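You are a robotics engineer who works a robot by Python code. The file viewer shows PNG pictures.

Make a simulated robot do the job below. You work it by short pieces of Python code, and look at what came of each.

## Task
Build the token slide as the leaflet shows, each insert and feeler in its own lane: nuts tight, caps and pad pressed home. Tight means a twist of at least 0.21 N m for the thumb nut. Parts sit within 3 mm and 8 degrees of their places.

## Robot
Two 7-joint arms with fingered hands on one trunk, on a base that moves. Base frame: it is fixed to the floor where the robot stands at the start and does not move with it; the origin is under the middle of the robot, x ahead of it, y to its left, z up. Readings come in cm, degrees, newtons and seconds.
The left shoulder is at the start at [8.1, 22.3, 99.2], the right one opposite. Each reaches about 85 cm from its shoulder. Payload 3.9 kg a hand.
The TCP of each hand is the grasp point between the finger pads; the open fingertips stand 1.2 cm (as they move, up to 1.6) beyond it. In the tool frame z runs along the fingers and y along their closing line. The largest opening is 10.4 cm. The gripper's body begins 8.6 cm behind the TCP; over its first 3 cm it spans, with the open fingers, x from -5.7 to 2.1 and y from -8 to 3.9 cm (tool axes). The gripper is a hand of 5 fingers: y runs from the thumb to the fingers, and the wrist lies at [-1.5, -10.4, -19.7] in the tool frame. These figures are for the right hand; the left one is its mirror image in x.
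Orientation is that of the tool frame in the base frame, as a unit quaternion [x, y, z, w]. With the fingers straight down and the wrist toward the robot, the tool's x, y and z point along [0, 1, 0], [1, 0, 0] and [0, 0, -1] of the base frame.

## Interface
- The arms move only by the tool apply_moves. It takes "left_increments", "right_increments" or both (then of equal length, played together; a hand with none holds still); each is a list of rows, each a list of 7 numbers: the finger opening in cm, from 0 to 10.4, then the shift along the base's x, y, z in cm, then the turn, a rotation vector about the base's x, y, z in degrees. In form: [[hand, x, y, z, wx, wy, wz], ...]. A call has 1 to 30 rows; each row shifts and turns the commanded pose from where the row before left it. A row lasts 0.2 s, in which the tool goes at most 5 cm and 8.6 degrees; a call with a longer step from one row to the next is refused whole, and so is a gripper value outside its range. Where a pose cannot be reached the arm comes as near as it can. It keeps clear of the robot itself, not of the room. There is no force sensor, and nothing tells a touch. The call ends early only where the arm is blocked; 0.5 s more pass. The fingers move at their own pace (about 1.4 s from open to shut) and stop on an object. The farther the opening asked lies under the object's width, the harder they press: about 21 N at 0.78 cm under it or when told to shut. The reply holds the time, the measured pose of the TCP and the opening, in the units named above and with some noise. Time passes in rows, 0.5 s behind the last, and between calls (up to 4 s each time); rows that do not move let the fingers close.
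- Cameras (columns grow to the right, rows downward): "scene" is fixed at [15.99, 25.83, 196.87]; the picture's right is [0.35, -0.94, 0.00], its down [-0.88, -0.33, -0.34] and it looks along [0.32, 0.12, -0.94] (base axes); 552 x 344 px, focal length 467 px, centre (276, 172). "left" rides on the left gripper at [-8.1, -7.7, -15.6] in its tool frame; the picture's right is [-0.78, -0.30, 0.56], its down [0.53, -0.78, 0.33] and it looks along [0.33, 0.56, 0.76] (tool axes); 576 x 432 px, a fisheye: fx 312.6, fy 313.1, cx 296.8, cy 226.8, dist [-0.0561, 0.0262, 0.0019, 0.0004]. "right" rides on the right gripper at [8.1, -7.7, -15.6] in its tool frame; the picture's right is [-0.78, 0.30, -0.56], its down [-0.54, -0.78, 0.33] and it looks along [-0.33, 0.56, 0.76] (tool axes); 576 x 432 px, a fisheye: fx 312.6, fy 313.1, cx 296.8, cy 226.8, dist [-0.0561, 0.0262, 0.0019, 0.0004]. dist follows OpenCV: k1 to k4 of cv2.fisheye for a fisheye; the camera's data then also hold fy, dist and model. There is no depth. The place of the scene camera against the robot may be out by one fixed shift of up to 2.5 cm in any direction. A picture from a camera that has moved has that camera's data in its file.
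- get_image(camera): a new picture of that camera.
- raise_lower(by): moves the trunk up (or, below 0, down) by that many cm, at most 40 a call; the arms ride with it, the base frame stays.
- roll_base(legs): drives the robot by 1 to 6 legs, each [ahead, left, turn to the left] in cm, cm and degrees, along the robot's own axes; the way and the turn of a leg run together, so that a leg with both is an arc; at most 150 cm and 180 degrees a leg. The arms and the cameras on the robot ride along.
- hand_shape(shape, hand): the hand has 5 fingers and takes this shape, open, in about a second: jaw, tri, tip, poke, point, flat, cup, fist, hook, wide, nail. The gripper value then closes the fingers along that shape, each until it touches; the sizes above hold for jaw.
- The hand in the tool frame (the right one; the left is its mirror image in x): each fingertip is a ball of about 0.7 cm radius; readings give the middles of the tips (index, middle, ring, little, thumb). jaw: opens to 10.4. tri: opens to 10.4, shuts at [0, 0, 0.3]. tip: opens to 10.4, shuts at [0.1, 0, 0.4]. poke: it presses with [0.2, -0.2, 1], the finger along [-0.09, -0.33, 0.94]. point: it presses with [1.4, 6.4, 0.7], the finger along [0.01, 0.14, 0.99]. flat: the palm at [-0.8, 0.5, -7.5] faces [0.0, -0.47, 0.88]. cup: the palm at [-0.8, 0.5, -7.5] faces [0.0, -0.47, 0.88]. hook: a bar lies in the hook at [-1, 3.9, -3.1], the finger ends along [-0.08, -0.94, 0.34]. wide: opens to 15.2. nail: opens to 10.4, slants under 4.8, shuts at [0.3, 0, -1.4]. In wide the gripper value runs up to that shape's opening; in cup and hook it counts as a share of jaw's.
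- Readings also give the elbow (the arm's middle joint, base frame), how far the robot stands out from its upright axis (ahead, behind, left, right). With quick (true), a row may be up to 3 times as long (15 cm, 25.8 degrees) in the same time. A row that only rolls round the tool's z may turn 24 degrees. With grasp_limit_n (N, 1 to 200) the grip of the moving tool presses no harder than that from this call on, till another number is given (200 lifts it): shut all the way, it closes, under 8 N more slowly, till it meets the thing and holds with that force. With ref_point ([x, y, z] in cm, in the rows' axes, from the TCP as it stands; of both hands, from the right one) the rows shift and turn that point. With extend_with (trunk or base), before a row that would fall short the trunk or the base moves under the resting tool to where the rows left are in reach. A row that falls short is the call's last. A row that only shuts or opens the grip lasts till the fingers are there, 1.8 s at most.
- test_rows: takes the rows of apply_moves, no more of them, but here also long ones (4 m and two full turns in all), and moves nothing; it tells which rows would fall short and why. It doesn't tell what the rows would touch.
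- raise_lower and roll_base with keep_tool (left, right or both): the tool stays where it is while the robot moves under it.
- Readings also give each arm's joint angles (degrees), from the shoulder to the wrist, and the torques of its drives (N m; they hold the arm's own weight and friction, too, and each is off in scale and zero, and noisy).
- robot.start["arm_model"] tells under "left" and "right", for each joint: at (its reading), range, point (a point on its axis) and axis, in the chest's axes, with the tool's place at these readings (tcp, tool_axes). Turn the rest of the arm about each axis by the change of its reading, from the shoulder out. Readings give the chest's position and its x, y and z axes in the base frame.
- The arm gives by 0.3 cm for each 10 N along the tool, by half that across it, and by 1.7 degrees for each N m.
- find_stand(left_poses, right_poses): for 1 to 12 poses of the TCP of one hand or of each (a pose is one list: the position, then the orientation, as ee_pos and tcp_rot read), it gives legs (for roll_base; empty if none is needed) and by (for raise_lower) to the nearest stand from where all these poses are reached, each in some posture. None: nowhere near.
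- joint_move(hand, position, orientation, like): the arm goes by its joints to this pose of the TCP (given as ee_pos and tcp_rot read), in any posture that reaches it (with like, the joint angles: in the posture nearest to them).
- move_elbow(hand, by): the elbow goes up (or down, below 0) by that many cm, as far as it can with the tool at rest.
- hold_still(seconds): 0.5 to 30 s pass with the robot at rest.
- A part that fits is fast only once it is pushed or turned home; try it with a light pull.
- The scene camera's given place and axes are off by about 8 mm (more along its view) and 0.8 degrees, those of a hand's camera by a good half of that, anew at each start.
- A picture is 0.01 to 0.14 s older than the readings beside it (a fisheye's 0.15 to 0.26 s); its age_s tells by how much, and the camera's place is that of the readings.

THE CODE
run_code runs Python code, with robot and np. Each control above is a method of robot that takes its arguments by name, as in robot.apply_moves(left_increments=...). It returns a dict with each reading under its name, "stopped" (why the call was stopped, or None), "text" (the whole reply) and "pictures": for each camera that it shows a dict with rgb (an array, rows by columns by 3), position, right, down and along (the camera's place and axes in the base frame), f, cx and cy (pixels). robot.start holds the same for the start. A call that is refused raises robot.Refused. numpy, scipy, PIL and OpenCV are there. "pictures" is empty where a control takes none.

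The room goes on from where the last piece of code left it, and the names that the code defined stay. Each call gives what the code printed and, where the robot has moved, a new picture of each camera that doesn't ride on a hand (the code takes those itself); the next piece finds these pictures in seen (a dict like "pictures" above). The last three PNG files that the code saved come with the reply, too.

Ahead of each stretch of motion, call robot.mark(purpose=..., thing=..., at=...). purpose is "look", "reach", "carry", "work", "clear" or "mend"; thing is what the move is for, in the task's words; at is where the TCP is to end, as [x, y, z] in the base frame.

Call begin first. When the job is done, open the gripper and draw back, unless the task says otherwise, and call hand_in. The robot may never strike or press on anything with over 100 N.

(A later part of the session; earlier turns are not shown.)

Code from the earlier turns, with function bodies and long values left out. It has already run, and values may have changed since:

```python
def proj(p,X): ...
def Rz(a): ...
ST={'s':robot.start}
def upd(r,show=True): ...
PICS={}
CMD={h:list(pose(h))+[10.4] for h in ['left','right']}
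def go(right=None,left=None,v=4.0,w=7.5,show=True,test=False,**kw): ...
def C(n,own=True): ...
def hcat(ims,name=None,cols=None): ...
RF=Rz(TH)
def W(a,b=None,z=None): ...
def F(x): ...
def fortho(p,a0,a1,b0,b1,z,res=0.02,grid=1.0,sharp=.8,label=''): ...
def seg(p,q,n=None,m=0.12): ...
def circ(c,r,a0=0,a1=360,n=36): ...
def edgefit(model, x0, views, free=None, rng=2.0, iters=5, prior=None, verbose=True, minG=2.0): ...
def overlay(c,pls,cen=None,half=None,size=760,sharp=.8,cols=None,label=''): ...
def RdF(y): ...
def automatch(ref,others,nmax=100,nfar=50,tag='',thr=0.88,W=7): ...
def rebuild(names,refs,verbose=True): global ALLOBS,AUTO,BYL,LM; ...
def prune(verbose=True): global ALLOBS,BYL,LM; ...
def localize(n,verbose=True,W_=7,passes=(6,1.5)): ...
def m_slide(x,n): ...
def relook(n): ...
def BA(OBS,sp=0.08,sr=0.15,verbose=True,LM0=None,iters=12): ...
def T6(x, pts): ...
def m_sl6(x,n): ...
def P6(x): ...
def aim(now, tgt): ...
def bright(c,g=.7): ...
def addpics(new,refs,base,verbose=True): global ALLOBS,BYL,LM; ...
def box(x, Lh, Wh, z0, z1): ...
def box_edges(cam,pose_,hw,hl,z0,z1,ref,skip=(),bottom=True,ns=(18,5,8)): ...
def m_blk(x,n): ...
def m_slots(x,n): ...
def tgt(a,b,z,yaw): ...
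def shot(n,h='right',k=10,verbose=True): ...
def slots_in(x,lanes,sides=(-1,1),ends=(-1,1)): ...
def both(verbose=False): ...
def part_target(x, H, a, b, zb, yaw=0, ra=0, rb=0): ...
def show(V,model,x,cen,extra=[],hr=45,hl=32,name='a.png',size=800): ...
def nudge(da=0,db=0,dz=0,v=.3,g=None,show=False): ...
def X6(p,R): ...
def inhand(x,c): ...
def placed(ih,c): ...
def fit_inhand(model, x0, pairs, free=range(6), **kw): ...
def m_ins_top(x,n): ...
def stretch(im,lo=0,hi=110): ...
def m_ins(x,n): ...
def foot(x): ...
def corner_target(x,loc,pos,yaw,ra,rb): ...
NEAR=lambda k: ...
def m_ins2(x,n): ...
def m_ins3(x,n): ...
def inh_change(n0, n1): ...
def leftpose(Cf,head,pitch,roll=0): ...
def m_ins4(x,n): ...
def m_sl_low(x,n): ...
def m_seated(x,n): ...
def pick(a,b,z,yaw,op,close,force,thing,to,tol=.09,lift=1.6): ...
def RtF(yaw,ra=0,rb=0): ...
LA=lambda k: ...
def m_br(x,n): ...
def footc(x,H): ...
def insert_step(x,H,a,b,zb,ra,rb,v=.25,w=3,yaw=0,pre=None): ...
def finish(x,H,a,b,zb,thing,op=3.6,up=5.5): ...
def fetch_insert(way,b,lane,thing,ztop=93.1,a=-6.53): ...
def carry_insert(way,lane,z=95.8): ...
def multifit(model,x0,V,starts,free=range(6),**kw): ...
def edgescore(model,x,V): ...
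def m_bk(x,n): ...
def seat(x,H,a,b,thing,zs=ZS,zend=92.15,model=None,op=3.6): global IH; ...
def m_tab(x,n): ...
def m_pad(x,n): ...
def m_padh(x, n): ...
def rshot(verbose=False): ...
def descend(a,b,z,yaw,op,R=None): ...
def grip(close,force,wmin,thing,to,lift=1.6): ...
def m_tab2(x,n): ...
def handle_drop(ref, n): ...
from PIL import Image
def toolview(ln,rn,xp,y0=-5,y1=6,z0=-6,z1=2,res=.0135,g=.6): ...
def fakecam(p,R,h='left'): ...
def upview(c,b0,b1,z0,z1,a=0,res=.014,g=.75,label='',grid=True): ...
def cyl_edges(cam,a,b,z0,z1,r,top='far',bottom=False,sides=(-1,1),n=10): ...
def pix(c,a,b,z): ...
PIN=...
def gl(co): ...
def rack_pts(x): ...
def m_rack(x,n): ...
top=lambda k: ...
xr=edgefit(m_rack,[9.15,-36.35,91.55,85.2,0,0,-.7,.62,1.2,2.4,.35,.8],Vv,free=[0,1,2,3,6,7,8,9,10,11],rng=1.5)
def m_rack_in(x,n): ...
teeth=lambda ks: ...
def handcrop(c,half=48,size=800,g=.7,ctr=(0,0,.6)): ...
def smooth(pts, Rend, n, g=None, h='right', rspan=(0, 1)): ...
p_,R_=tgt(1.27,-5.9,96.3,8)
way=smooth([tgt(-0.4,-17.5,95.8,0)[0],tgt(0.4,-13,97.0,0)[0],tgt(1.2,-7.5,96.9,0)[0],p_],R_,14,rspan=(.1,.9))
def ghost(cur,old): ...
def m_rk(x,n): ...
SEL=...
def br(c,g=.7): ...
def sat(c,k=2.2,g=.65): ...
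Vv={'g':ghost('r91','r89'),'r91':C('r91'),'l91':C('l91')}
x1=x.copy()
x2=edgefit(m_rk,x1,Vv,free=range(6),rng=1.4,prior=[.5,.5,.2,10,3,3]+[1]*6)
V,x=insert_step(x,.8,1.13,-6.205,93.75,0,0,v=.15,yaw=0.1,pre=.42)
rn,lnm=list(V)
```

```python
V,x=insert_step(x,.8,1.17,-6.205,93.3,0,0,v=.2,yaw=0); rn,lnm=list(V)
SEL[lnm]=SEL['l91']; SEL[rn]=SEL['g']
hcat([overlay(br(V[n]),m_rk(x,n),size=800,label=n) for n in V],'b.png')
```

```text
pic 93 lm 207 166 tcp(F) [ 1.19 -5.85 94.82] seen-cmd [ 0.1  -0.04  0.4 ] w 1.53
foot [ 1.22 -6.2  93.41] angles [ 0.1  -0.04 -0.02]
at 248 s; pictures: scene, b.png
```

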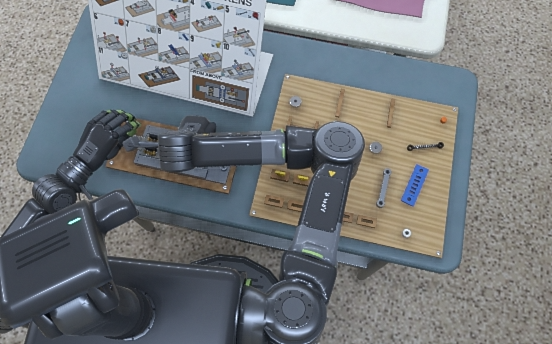

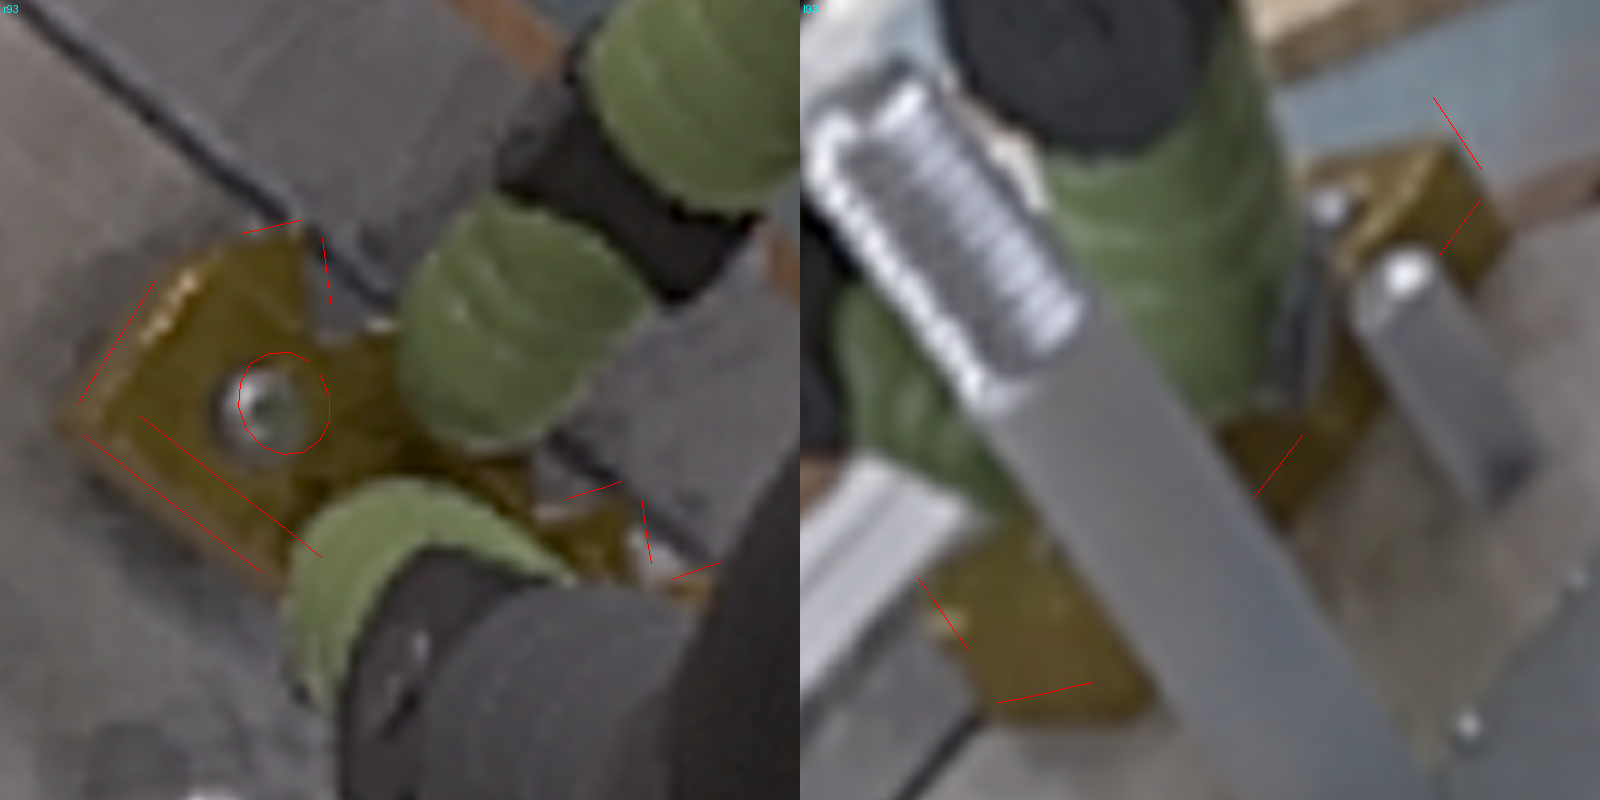

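```python
robot.mark(purpose='clear',thing='rack',at=list(map(float,W(1.5,-9,100))))
go(right=[(CMD['right'][0]+[0,0,1.5],None,1.5,.8),(tgt(1.5,-9,100,12)[0],RdF(12),2.6,3)],show=False)
V=both(); rn,lnm=list(V)
SEL[lnm]=['endB+1','v-1',('backB',slice(0,2)),('backB',slice(7,11))]; SEL[rn]=['hole+1','endB+1','backB']+teeth([2,3,4])
xs=edgefit(m_rk,np.r_[1.14,-6.2,93.77,0,0,0,xr[6:]],V,free=range(6),rng=1.4,prior=[.5,.5,.3,10,5,5]+[1]*6)
hcat([overlay(br(V[n]),m_rk(xs,n),size=700,label=n) for n in V],'b.png')
for n in ['r4','r5','r6','r15','r62','r63','r65','r66','r80','r47']:
    c=C(n); print(n,np.round(proj(c,W(15.1,-59.5,91.3))),round(np.linalg.norm(c['position']-W(15.1,-59.5,91.3))))
hcat([fortho(C(n),12,18.5,-65,-54,91.3,res=.0125,label=n) for n in ['r5','r62','r63','r66']],'a.png',2)
```

```text
pic 94 lm 323 191 tcp(F) [ 1.38 -8.98 99.94] seen-cmd [-0.02 -0.02  0.35] w 2.49
fit [ 1.22 -6.22 93.8   0.58  0.53 -0.23 -0.69  0.63  1.21  2.43  0.34  0.81] sd [0.03 0.02 0.03 0.61 0.64 2.28] rms 0.32
r4 [354. 271.] 45
r5 [263. 347.] 35
r6 [361. 430.] 32
r15 [374. 505.] 38
r62 [211. 399.] 23
r63 [232. 412.] 19
r65 [283. 386.] 24
r66 [312. 392.] 21
r80 [175. 579.] 27
r47 [393. 463.] 36
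at 250 s; pictures: scene, b.png, a.png
```

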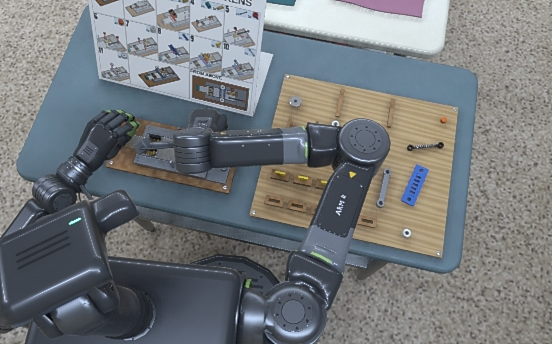

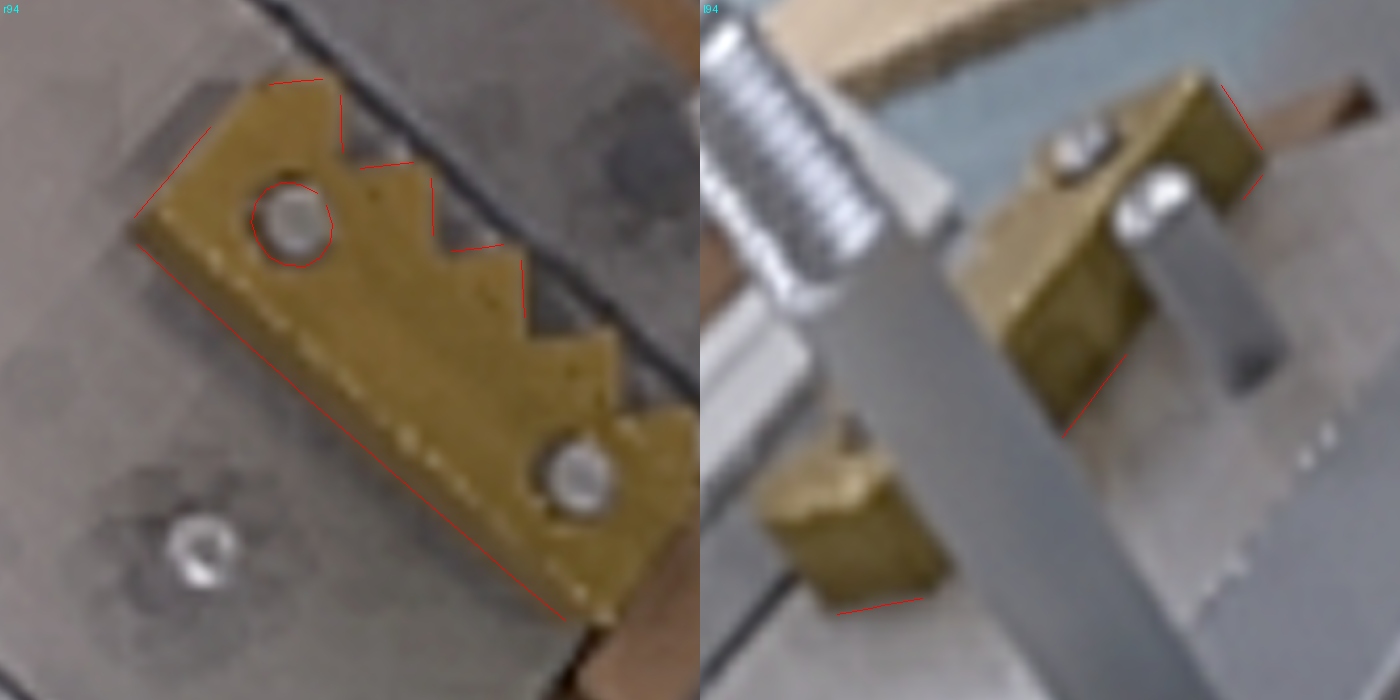

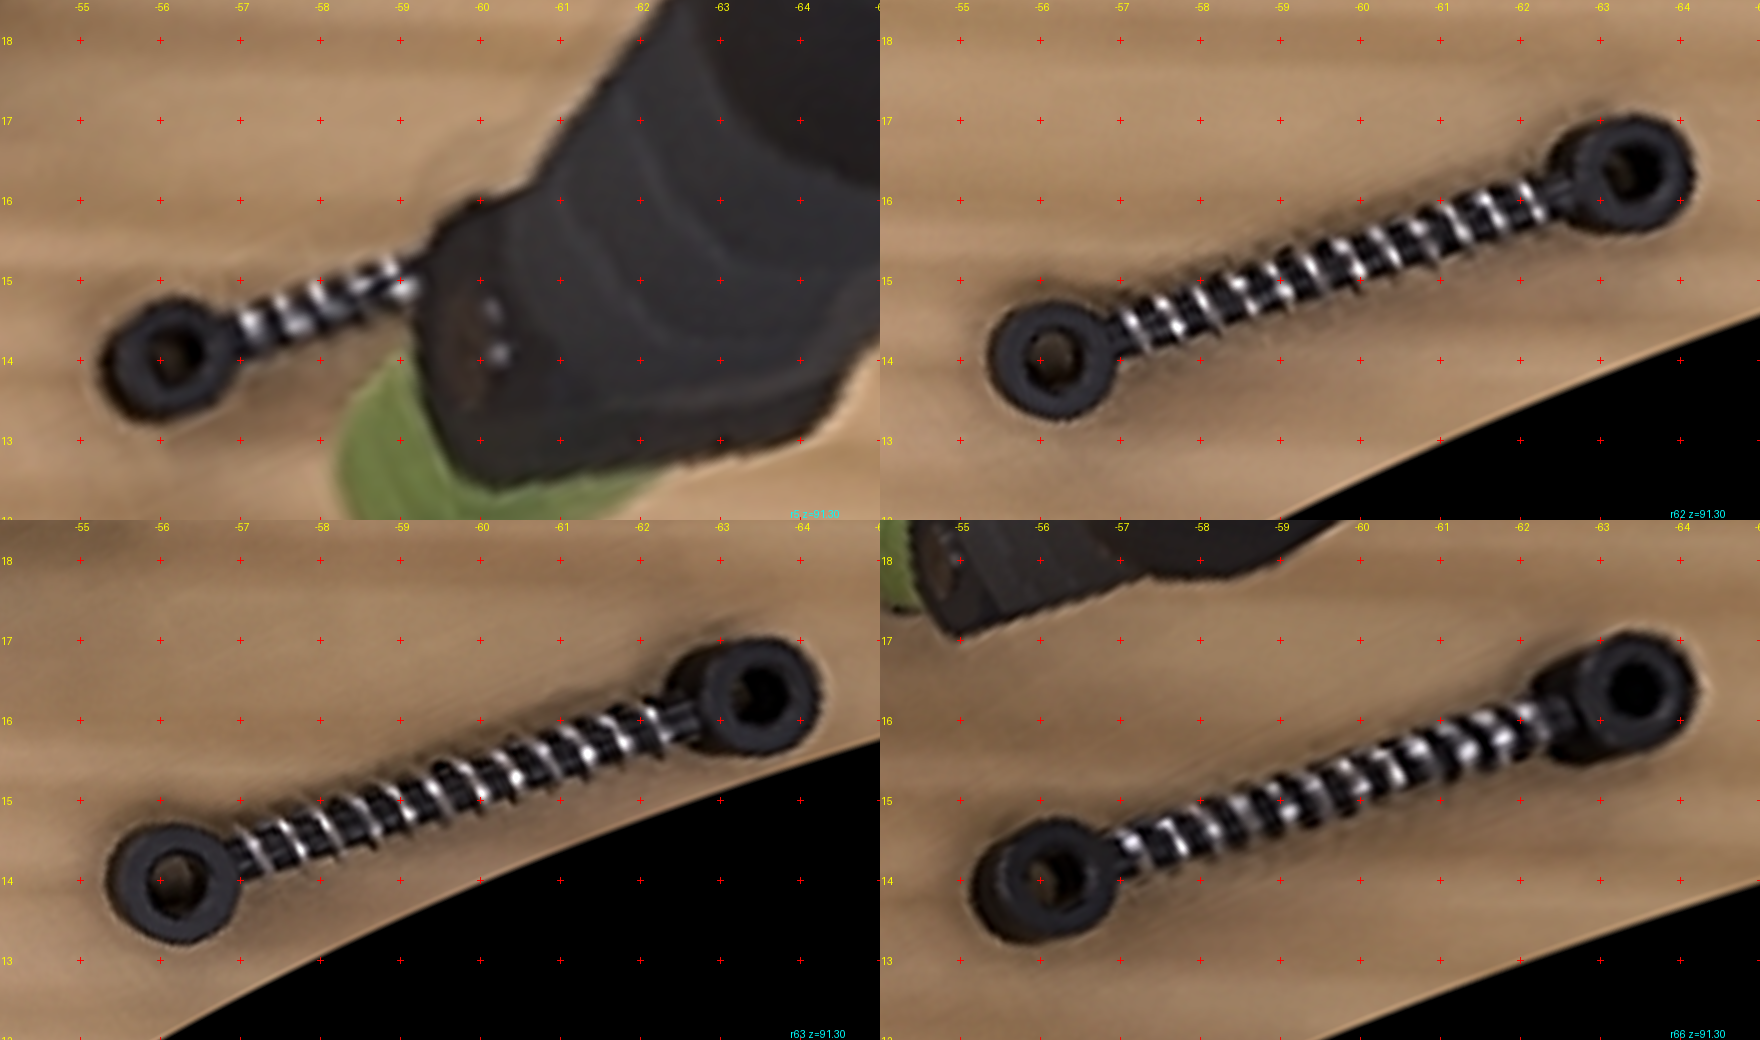

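```python
def m_spr(x,n):
    # origin: middle of the spring at the eyes' top; local b along the rod
    hd,ro,ri,th=x[6:10]; cam=Vv[n]; cl=(Rz(x[3]).T@(F(cam['position'])-np.array(x[:3]))); L=[]
    for s in (-1,1):
        if (n,s) in SKIP: continue
        d=np.array([0,s*hd])-cl[:2]; ang=np.degrees(np.arctan2(d[1],d[0])); rod=-90*s
        def arc(z,r,a0,a1,k):
            t=np.linspace(a0,a1,k); ok=np.abs((t-rod+180)%360-180)>35
            out=[]; 
            for grp in np.split(np.arange(k),np.where(np.diff(ok.astype(int))!=0)[0]+1):
                if ok[grp[0]] and len(grp)>=3: out.append(circ((0,s*hd,z),r,t[grp[0]],t[grp[-1]],len(grp)))
            return out
        L+=arc(0,ro,ang-85,ang+85,14)+arc(-th,ro,ang+95,ang+265,14)
        if n[0]!='l': L.append(circ((0,s*hd,0),ri,0,340,14))
    return [T6(x,e) for e in L]
SKIP={('r5',-1)}
Vv={n:C(n) for n in ['r5','r62','r63','r66']}
xsp=edgefit(m_spr,[15.15,-59.65,91.54,17.5,0,0,3.75,.73,.35,.8],Vv,free=[0,1,2,3,6,7,8,9],rng=1.5)
hcat([overlay(br(Vv[n]),m_spr(xsp,n),size=440,label=n) for n in Vv],'a.png')
def nailpos(a,b,yaw,xo=.22,yo=-.04):
    # TCP (a,b) that puts the middle between the nail tips at a,b
    o=RF.T@RdF(yaw)@np.array([xo,yo,0]); return a-o[0],b-o[1]
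ga,gb,_=F(T6(xsp,[0,-.25,0])); ta,tb=nailpos(ga,gb,xsp[3]); print(ta,tb)
p_,R_=tgt(ta,tb,93.0,xsp[3])
way=[(W(4,-22,101),RdF(14),1.8,4.5),(p_+RF@[-.8,3.5,4.5],R_,1.8,4.8),(p_,R_,1.8,2.2)]
go(right=way,test=True)
```

```text
Traceback (most recent call last):
  File "code136", line 19, in <module>
    xsp=edgefit(m_spr,[15.15,-59.65,91.54,17.5,0,0,3.75,.73,.35,.8],Vv,free=[0,1,2,3,6,7,8,9],rng=1.5)
  File "code29", line 28, in edgefit
    r=least_squares(f,x[free],loss='soft_l1',f_scale=0.3,x_scale=0.1); x[free]=r.x
  File "code29", line 25, in f
    r=[((proj(views[n],M[n][k])-e)*nr).sum(1)*w for n,k,e,nr,w in data]
         ~~~~~~~~~~~~~~~~~~~~~~^~
ValueError: operands could not be broadcast together with shapes (4,2) (5,2)
at 250 s; pictures: none, as the robot has not moved
```

```python
def ring_arcs(cam,ref,cen,ro,ri,th,gaps=(),hole=True,half=85,k=14):
    # outline of an upright ring (local frame of pose ref); gaps: (direction, half angle) left out
    cl=(Rz(ref[3]).T@(F(cam['position'])-np.array(ref[:3]))); d=np.array(cen[0][:2])-cl[:2]; ang=np.degrees(np.arctan2(d[1],d[0])); c_=cen[1]
    def arc(z,r,a0,a1):
        t=np.linspace(a0,a1,k); ok=np.ones(k,bool)
        for g,h in gaps: ok&=np.abs((t-g+180)%360-180)>h
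        return [circ((c_[0],c_[1],z),r,t[q[0]],t[q[-1]],len(q)) for q in np.split(np.arange(k),np.where(np.diff(ok.astype(int))!=0)[0]+1) if ok[q[0]] and len(q)>=3]
    L=arc(0,ro,ang-half,ang+half)+arc(-th,ro,ang+180-half,ang+180+half)
    if hole: L.append(circ((c_[0],c_[1],0),ri,0,340,14))
    nn=np.array([-np.sin(np.radians(ang)),np.cos(np.radians(ang))])
    if np.linalg.norm(d)>.8*abs(cl[2]):
        for s in (-1,1):
            if all(abs((ang+90*s-g+180)%360-180)>h for g,h in gaps):
                q=np.array(c_[:2])+s*ro*nn; L.append(seg((q[0],q[1],0),(q[0],q[1],-th),5,.1))
    return L
def m_spr(x,n):
    hd,ro,ri,th=x[6:10]; L=[]
    for s in (-1,1):
        if (n,s) not in SKIP: L+=ring_arcs(Vv[n],REFP,((0,s*3.75),(0,s*hd)),ro,ri,th,[(-90*s,35)],hole=n[0]!='l')
    return [T6(x,e) for e in L]
REFP=[15.15,-59.65,91.54,17.5,0,0,3.75,.73,.35,.8]
xsp=edgefit(m_spr,REFP,Vv,free=[0,1,2,3,6,7,8,9],rng=1.5)
hcat([overlay(br(Vv[n]),m_spr(xsp,n),size=440,label=n) for n in Vv],'a.png')
def nailpos(a,b,yaw,xo=.22,yo=-.04):
    o=RF.T@RdF(yaw)@np.array([xo,yo,0]); return a-o[0],b-o[1]
ga,gb,_=F(T6(xsp,[0,-.25,0])); ta,tb=nailpos(ga,gb,xsp[3]); print(ta,tb)
p_,R_=tgt(ta,tb,93.0,xsp[3])
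way=[(W(4,-22,101),RdF(14),1.8,4.5),(p_+RF@[-.8,3.5,4.5],R_,1.8,4.8),(p_,R_,1.8,2.2)]
_=go(right=way+[(p_+[0,0,-3.2],None,None)],test=True)
```

```text
fit [ 15.15 -59.74  91.47  17.99   0.     0.     3.78   0.75   0.37   0.71] sd [0.01 0.02 0.03 0.07 0.01 0.01 0.01 0.04] rms 0.36
15.332457546905342 -60.177818701190034
15 rows: every row is in reach
right fingertips at the last pose, as now bent (base frame): [[71.9, 8.2, 89.3], [70.1, 6.3, 94.4], [70.5, 4.7, 95.2], [70.9, 3.7, 95.9], [68.2, 6.4, 89.4]]
at 250 s; pictures: scene, a.png
```

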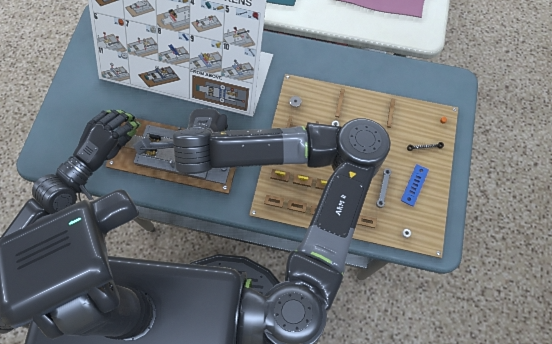

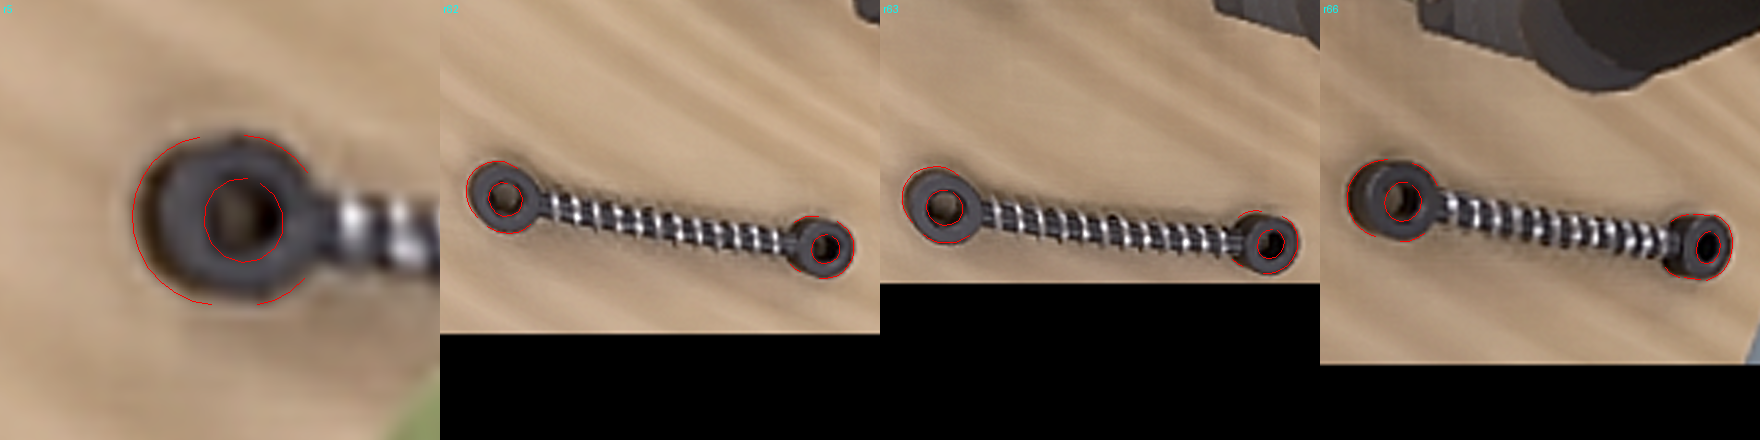

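```python
ga,gb,_=F(T6(xsp,[0,-.15,0])); ta,tb=nailpos(ga,gb,xsp[3])
robot.mark(purpose='reach',thing='spring',at=list(map(float,W(ta,tb,90.2))))
r=robot.hand_shape(shape='nail',hand='right'); upd(r,False); CMD['right'][2]=10.4
p_,R_=tgt(ta,tb,92.6,xsp[3])
go(right=smooth([W(4,-24,101),p_+RF@[-1.5,6,5.5],p_],R_,17,g=1.8))
c=rshot(); n=list(PICS)[-1]; print(ST['s']['right_fingertips'])
Vv={n:c}
hcat([overlay(br(c),m_spr(xsp,n),size=800,half=75,label=n),Image.fromarray(c['rgb']).resize((864,648))],'a.png')
```

```text
right t 255.2 pos [70.14  7.5  92.54] err [0.13 0.06 0.29] roterr [ 0.26 -0.32 -0.65] w 1.77 q [ 65.  83. -80.  85.  96. -39. -13.] elb [ 33.  -5. 120.]
r95 lm 134 tcp [ 15.21 -59.93  92.51] seen-cmd [-0.11  0.13  0.26] w 1.77
[[0.35, 1.72, -1.3], [-0.9, -0.38, -4.68], [-2.53, -0.69, -5.52], [-3.69, -0.86, -6.17], [0.21, -1.64, -1.45]]
at 256 s; pictures: scene, a.png
```

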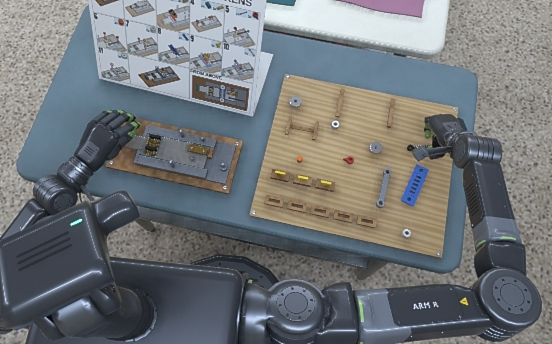

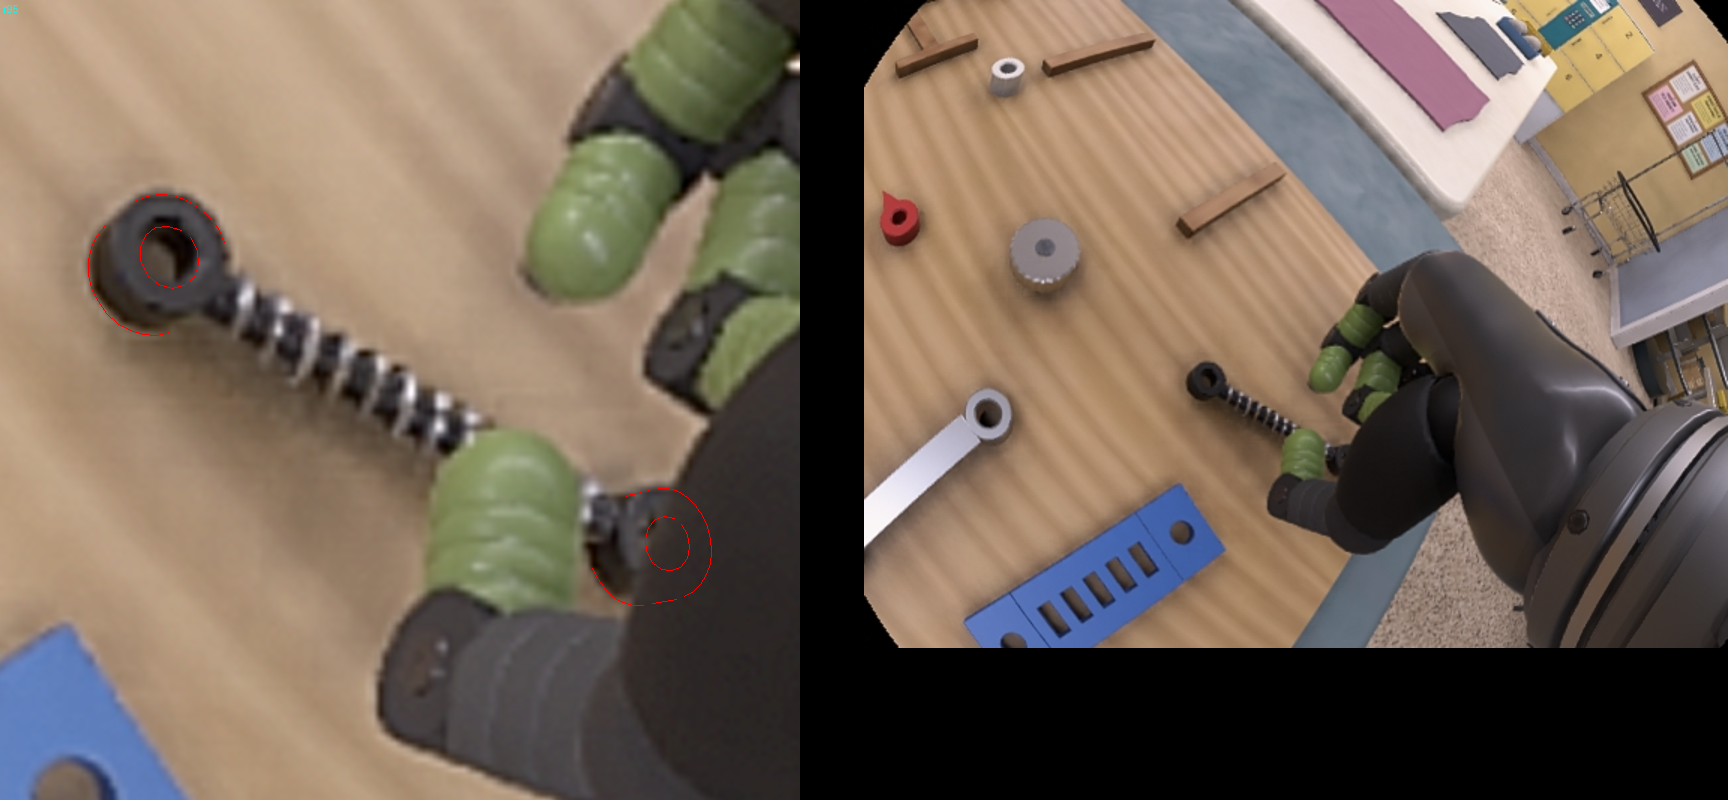

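```python
ta,tb=nailpos(ga,gb,xsp[3],.28,.04)
p_,R_=tgt(ta,tb,90.2,xsp[3]); go(right=[(p_+[0,0,1.0],R_,None,1.5),(p_,R_,None,.5)],show=False)
c=rshot(); n=list(PICS)[-1]; print(ST['s']['right_fingertips'],ta,tb)
Vv={n:c}
hcat([overlay(br(c),m_spr(xsp,n),size=800,half=75,label=n),fortho(c,10,20,-65,-54,91.3,res=.0125,label=n)],'a.png')
```

```text
r96 lm 117 tcp [ 15.29 -60.2   90.24] seen-cmd [-0.07  0.1   0.3 ] w 1.77
[[0.35, 1.72, -1.3], [-0.9, -0.38, -4.68], [-2.53, -0.69, -5.52], [-3.69, -0.86, -6.17], [0.21, -1.64, -1.45]] 15.244014939417667 -60.164480591099725
at 257 s; pictures: scene, a.png
```

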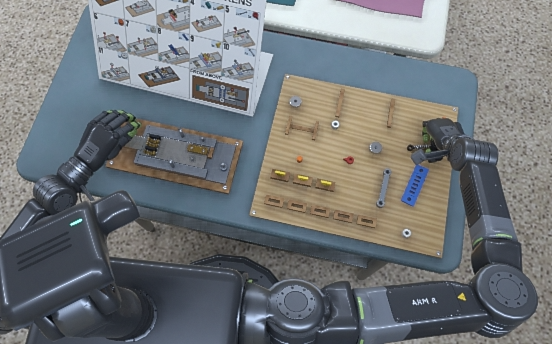

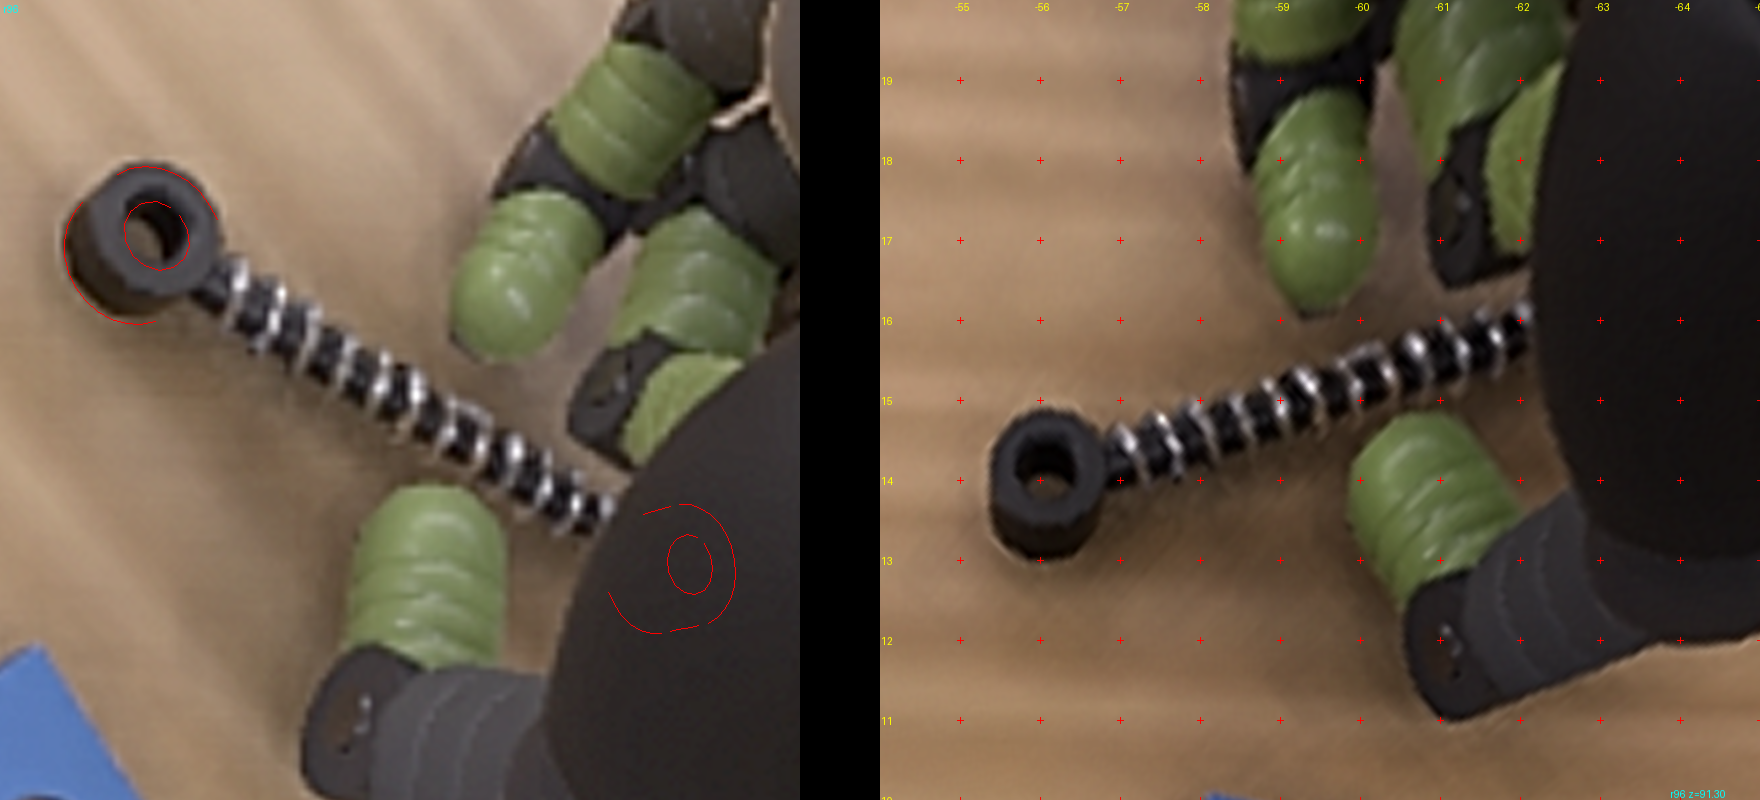

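```python
nudge(-.03,0.03,-.27,v=.3)
c=rshot(); n=list(PICS)[-1]; print(ST['s']['right_fingertips'],ST['s']['right_joint torques'],PICS['r96']['st']['right_joint torques'])
```

```text
r97 lm 123 tcp [ 15.33 -60.19  90.15] seen-cmd [0.01 0.08 0.48] w 1.79
[[0.37, 1.68, -1.43], [-0.9, -0.38, -4.68], [-2.53, -0.69, -5.52], [-3.69, -0.86, -6.17], [0.21, -1.64, -1.45]] [7.58, 6.61, 6.63, 1.03, 0.15, 0.29, -0.03] [8.99, 7.16, 7.76, 0.94, 0.14, 0.61, 0.0]
at 258 s; pictures: scene
```

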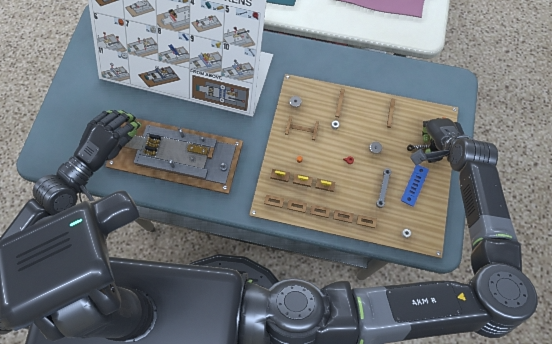

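```python
go(right=[(None,None,0.0)],grasp_limit_n=5,show=False); print('closed',ST['s']['right_grip_width'],ST['s']['right_fingertips'])
robot.mark(purpose='carry',thing='spring',at=list(map(float,W(-1.42,-9.8,93.3))))
nudge(0,0,1.6,v=.8)
c=rshot(); n=list(PICS)[-1]; print(ST['s']['right_fingertips'])
xx=xsp.copy(); xx[2]+=1.4; Vv={n:c}
hcat([overlay(br(c),m_spr(xx,n),size=800,half=75,label=n),fortho(c,10,20,-65,-54,92.7,res=.0125,label=n)],'a.png')
```

```text
closed 0.82 [[0.41, 0.88, -1.41], [-0.9, -0.38, -4.68], [-2.53, -0.69, -5.52], [-3.69, -0.86, -6.17], [0.18, -1.23, -1.51]]
r98 lm 139 tcp [ 15.21 -60.19  91.61] seen-cmd [-0.12  0.08  0.34] w 0.48
[[0.33, 0.86, -1.41], [-0.95, -0.33, -5.61], [-2.47, -0.54, -6.39], [-3.74, -0.69, -6.9], [0.26, -1.08, -1.61]]
at 260 s; pictures: scene, a.png
```

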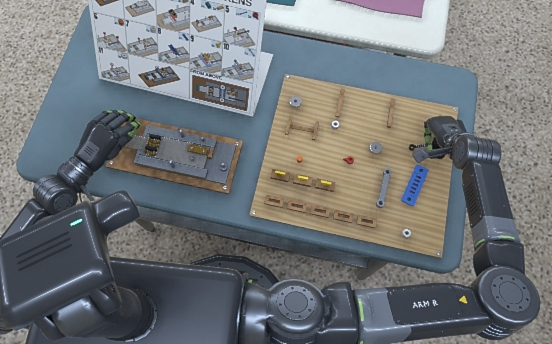

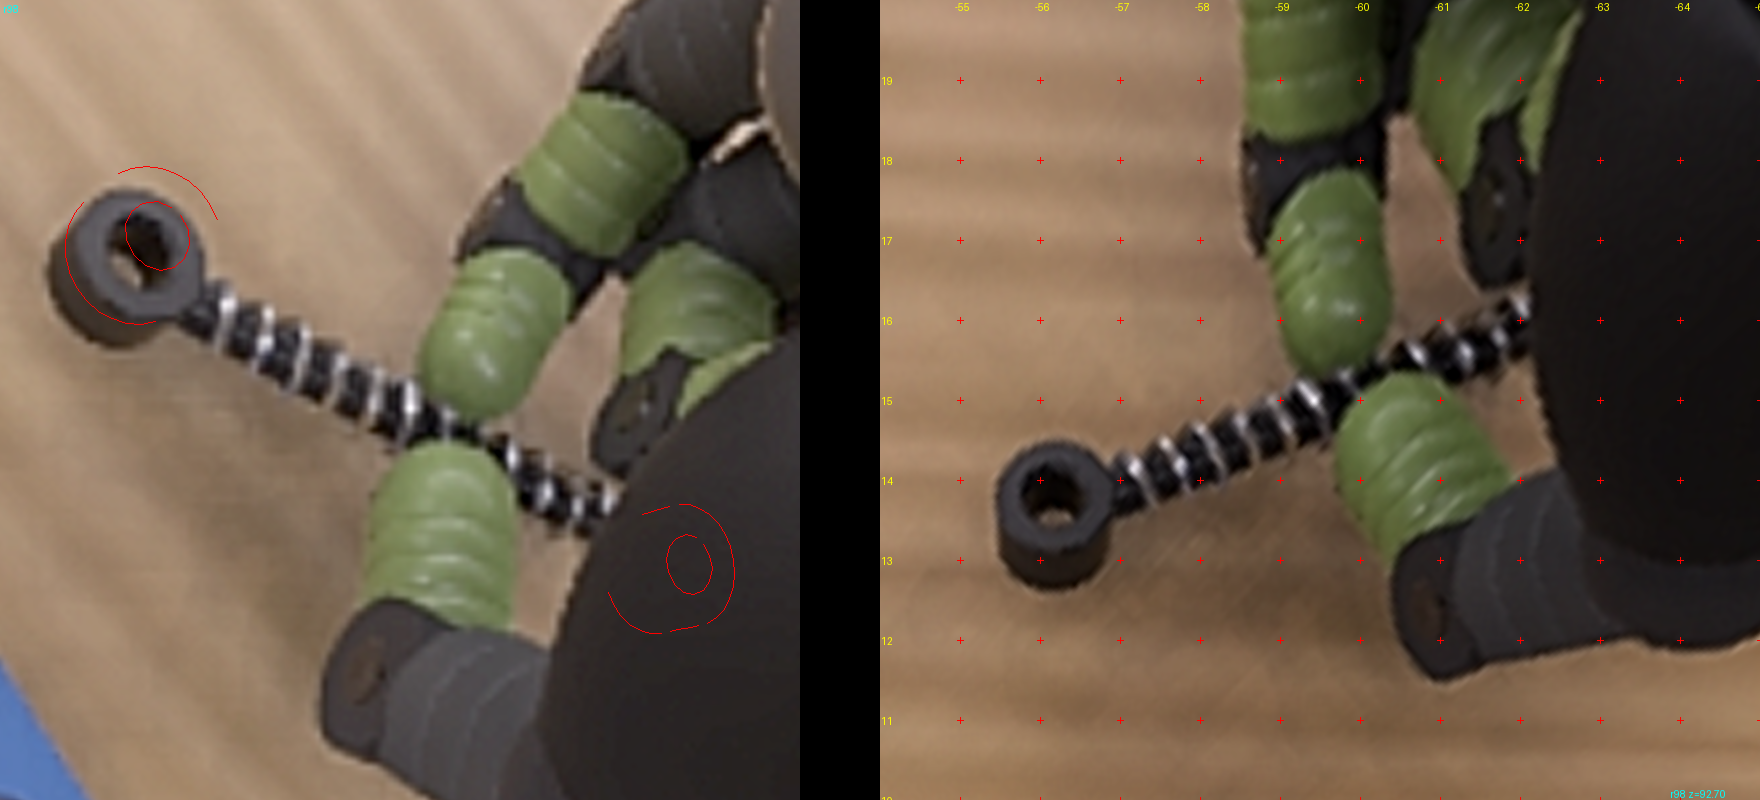

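```python
ta,tb=nailpos(-1.42,-9.6,-3.5,.3,-.1)
p_,R_=tgt(ta,tb,95.2,-3.5)
go(right=smooth([CMD['right'][0]+RF@[-.7,2.5,4],W(4,-33,98.5),p_+RF@[.4,-4,2.2],p_],R_,24,rspan=(.1,.9)))
V=both(); rn,lnm=list(V); print(ST['s']['right_fingertips'])
hcat([upview(V[lnm],-15.5,-3.5,92.5,98.5,-1.42,.0135,label=lnm),handcrop(V[rn],75)],'a.png')
```

```text
right t 266.5 pos [46.82 54.6  95.08] err [ 0.04 -0.2   0.22] roterr [ 0.01 -0.05  0.03] w 0.36 q [  84.   16.  -99.  123.   46. -102.  117.] elb [ 51.  26. 118.]
pic 99 lm 226 174 tcp(F) [-1.29 -9.97 95.15] seen-cmd [-0.07  0.01  0.29] w 0.36
[[0.33, 0.86, -1.41], [-0.86, -0.33, -5.71], [-2.46, -0.48, -6.48], [-3.74, -0.69, -6.9], [0.22, -1.15, -1.44]]
at 267 s; pictures: scene, a.png
```

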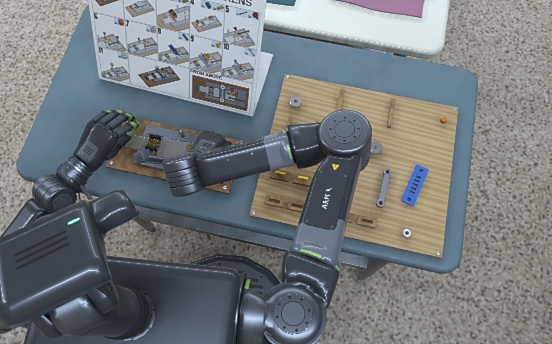

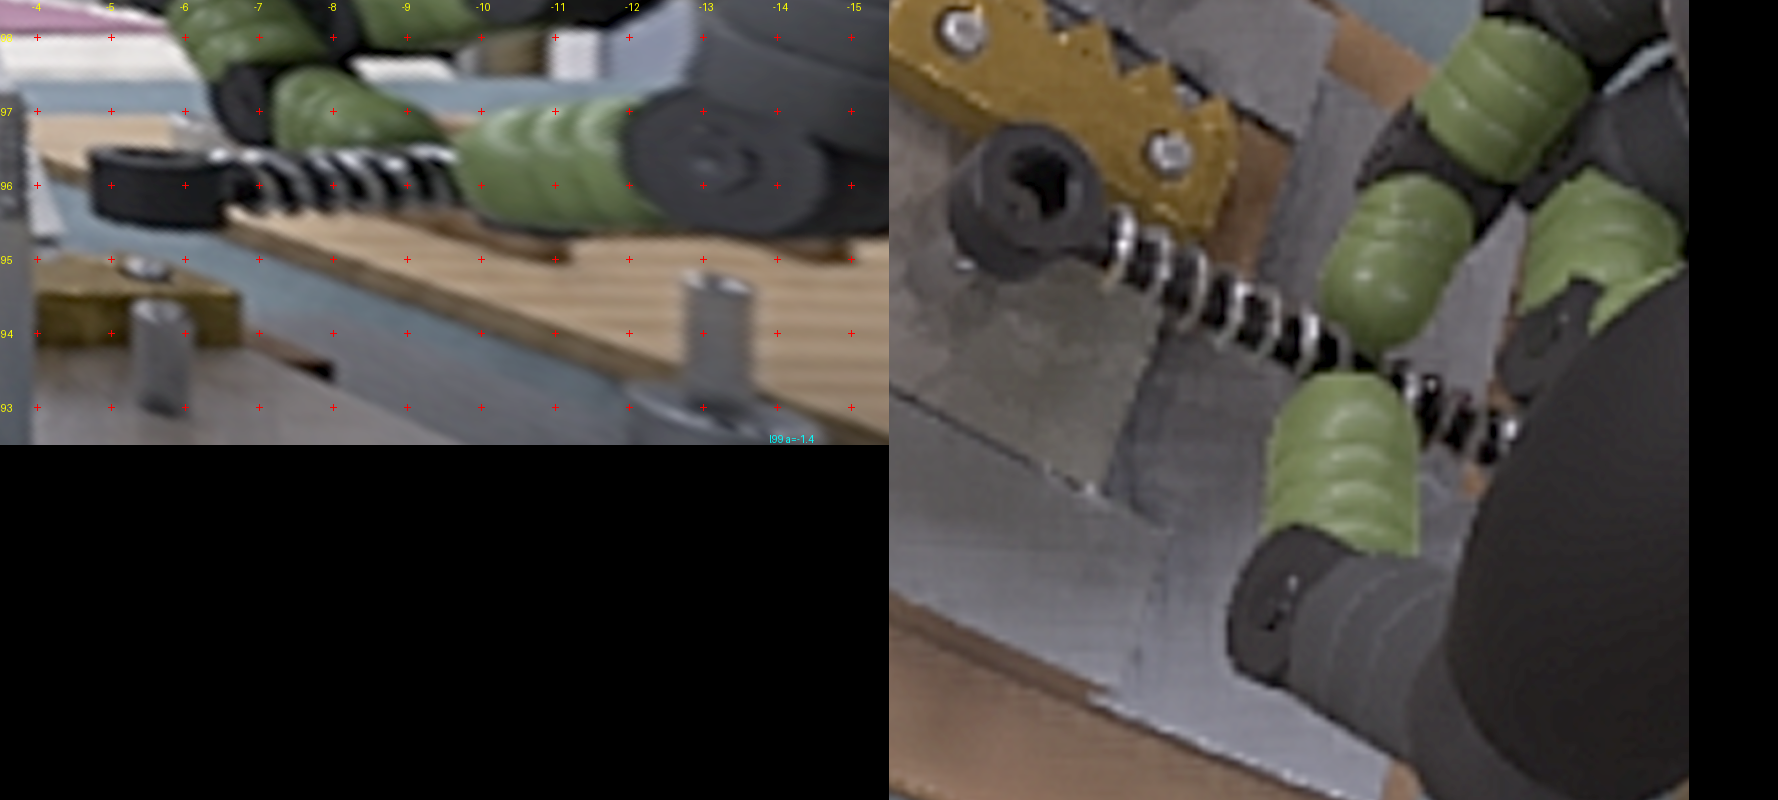

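```python
def rod_edges(cam,x,v0,v1,r,zc,n):
    p0,p1=T6(x,[0,v0,zc]),T6(x,[0,v1,zc]); ax=(p1-p0)/np.linalg.norm(p1-p0); nn=np.cross(ax,(p0+p1)/2-cam['position']); nn/=np.linalg.norm(nn)
    return [seg(p0+s*r*nn,p1+s*r*nn,n,.01) for s in (-1,1)]
def m_spr2(x,n):
    L=[T6(x,e) for e in ring_arcs(Vv[n],REFP,((0,3.75),(0,x[6])),x[7],x[8],x[9],[(-90,35)],hole=n[0]!='l')]
    if n[0]=='l': L+=rod_edges(Vv[n],x,2.6,.3,x[10],-x[9]/2,24)
    else: L+=rod_edges(Vv[n],x,2.8,.5,x[10],-x[9]/2,24)+rod_edges(Vv[n],x,-1.2,-2.3,x[10],-x[9]/2,12)
    return L
Vv={'r99':C('r99'),'l99':C('l99')}
REFP=[-1.4,-9.45,96.4,0,0,0,3.77,.74,.37,.72,.3]
x=multifit(m_spr2,REFP,Vv,[np.array([da,0,dz,0,0,0]) for da in (-.1,0,.1) for dz in (-.1,0,.1)],free=[0,1,2,3,4,5,10],rng=2.0,prior=[.5,.5,.3,5,3,5,1,1,1,1,.05])
x=edgefit(m_spr2,x,Vv,free=[0,1,2,3,4,5,10],rng=1.3,prior=[.5,.5,.3,5,3,5,1,1,1,1,.05])
Vv['g']=ghost('r99','r98')
hcat([overlay(br(Vv[n]),m_spr2(x,n),size=590,label=n) for n in Vv],'a.png')
print('eyes bottom',F(T6(x,[[0,x[6],-x[9]],[0,-x[6],-x[9]]])))
hcat([fortho(sat(Vv[n],1.5,.8),-2.8,0,-13,-4.5,96.05,res=.005,label=n) for n in ('r99','g')],'b.png',1)
```

```text
best 0.51 [-1.27 -9.42 96.23  1.88  1.18 -2.64]
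fit [-1.26 -9.43 96.23  2.01  1.16 -2.35  3.77  0.74  0.37  0.72  0.29] sd [0.01 0.01 0.02 0.25 0.34 1.2  0.01] rms 0.43
eyes bottom [[ -1.36  -5.64  95.59]
 [ -1.1  -13.18  95.43]]
at 267 s; pictures: a.png, b.png
```

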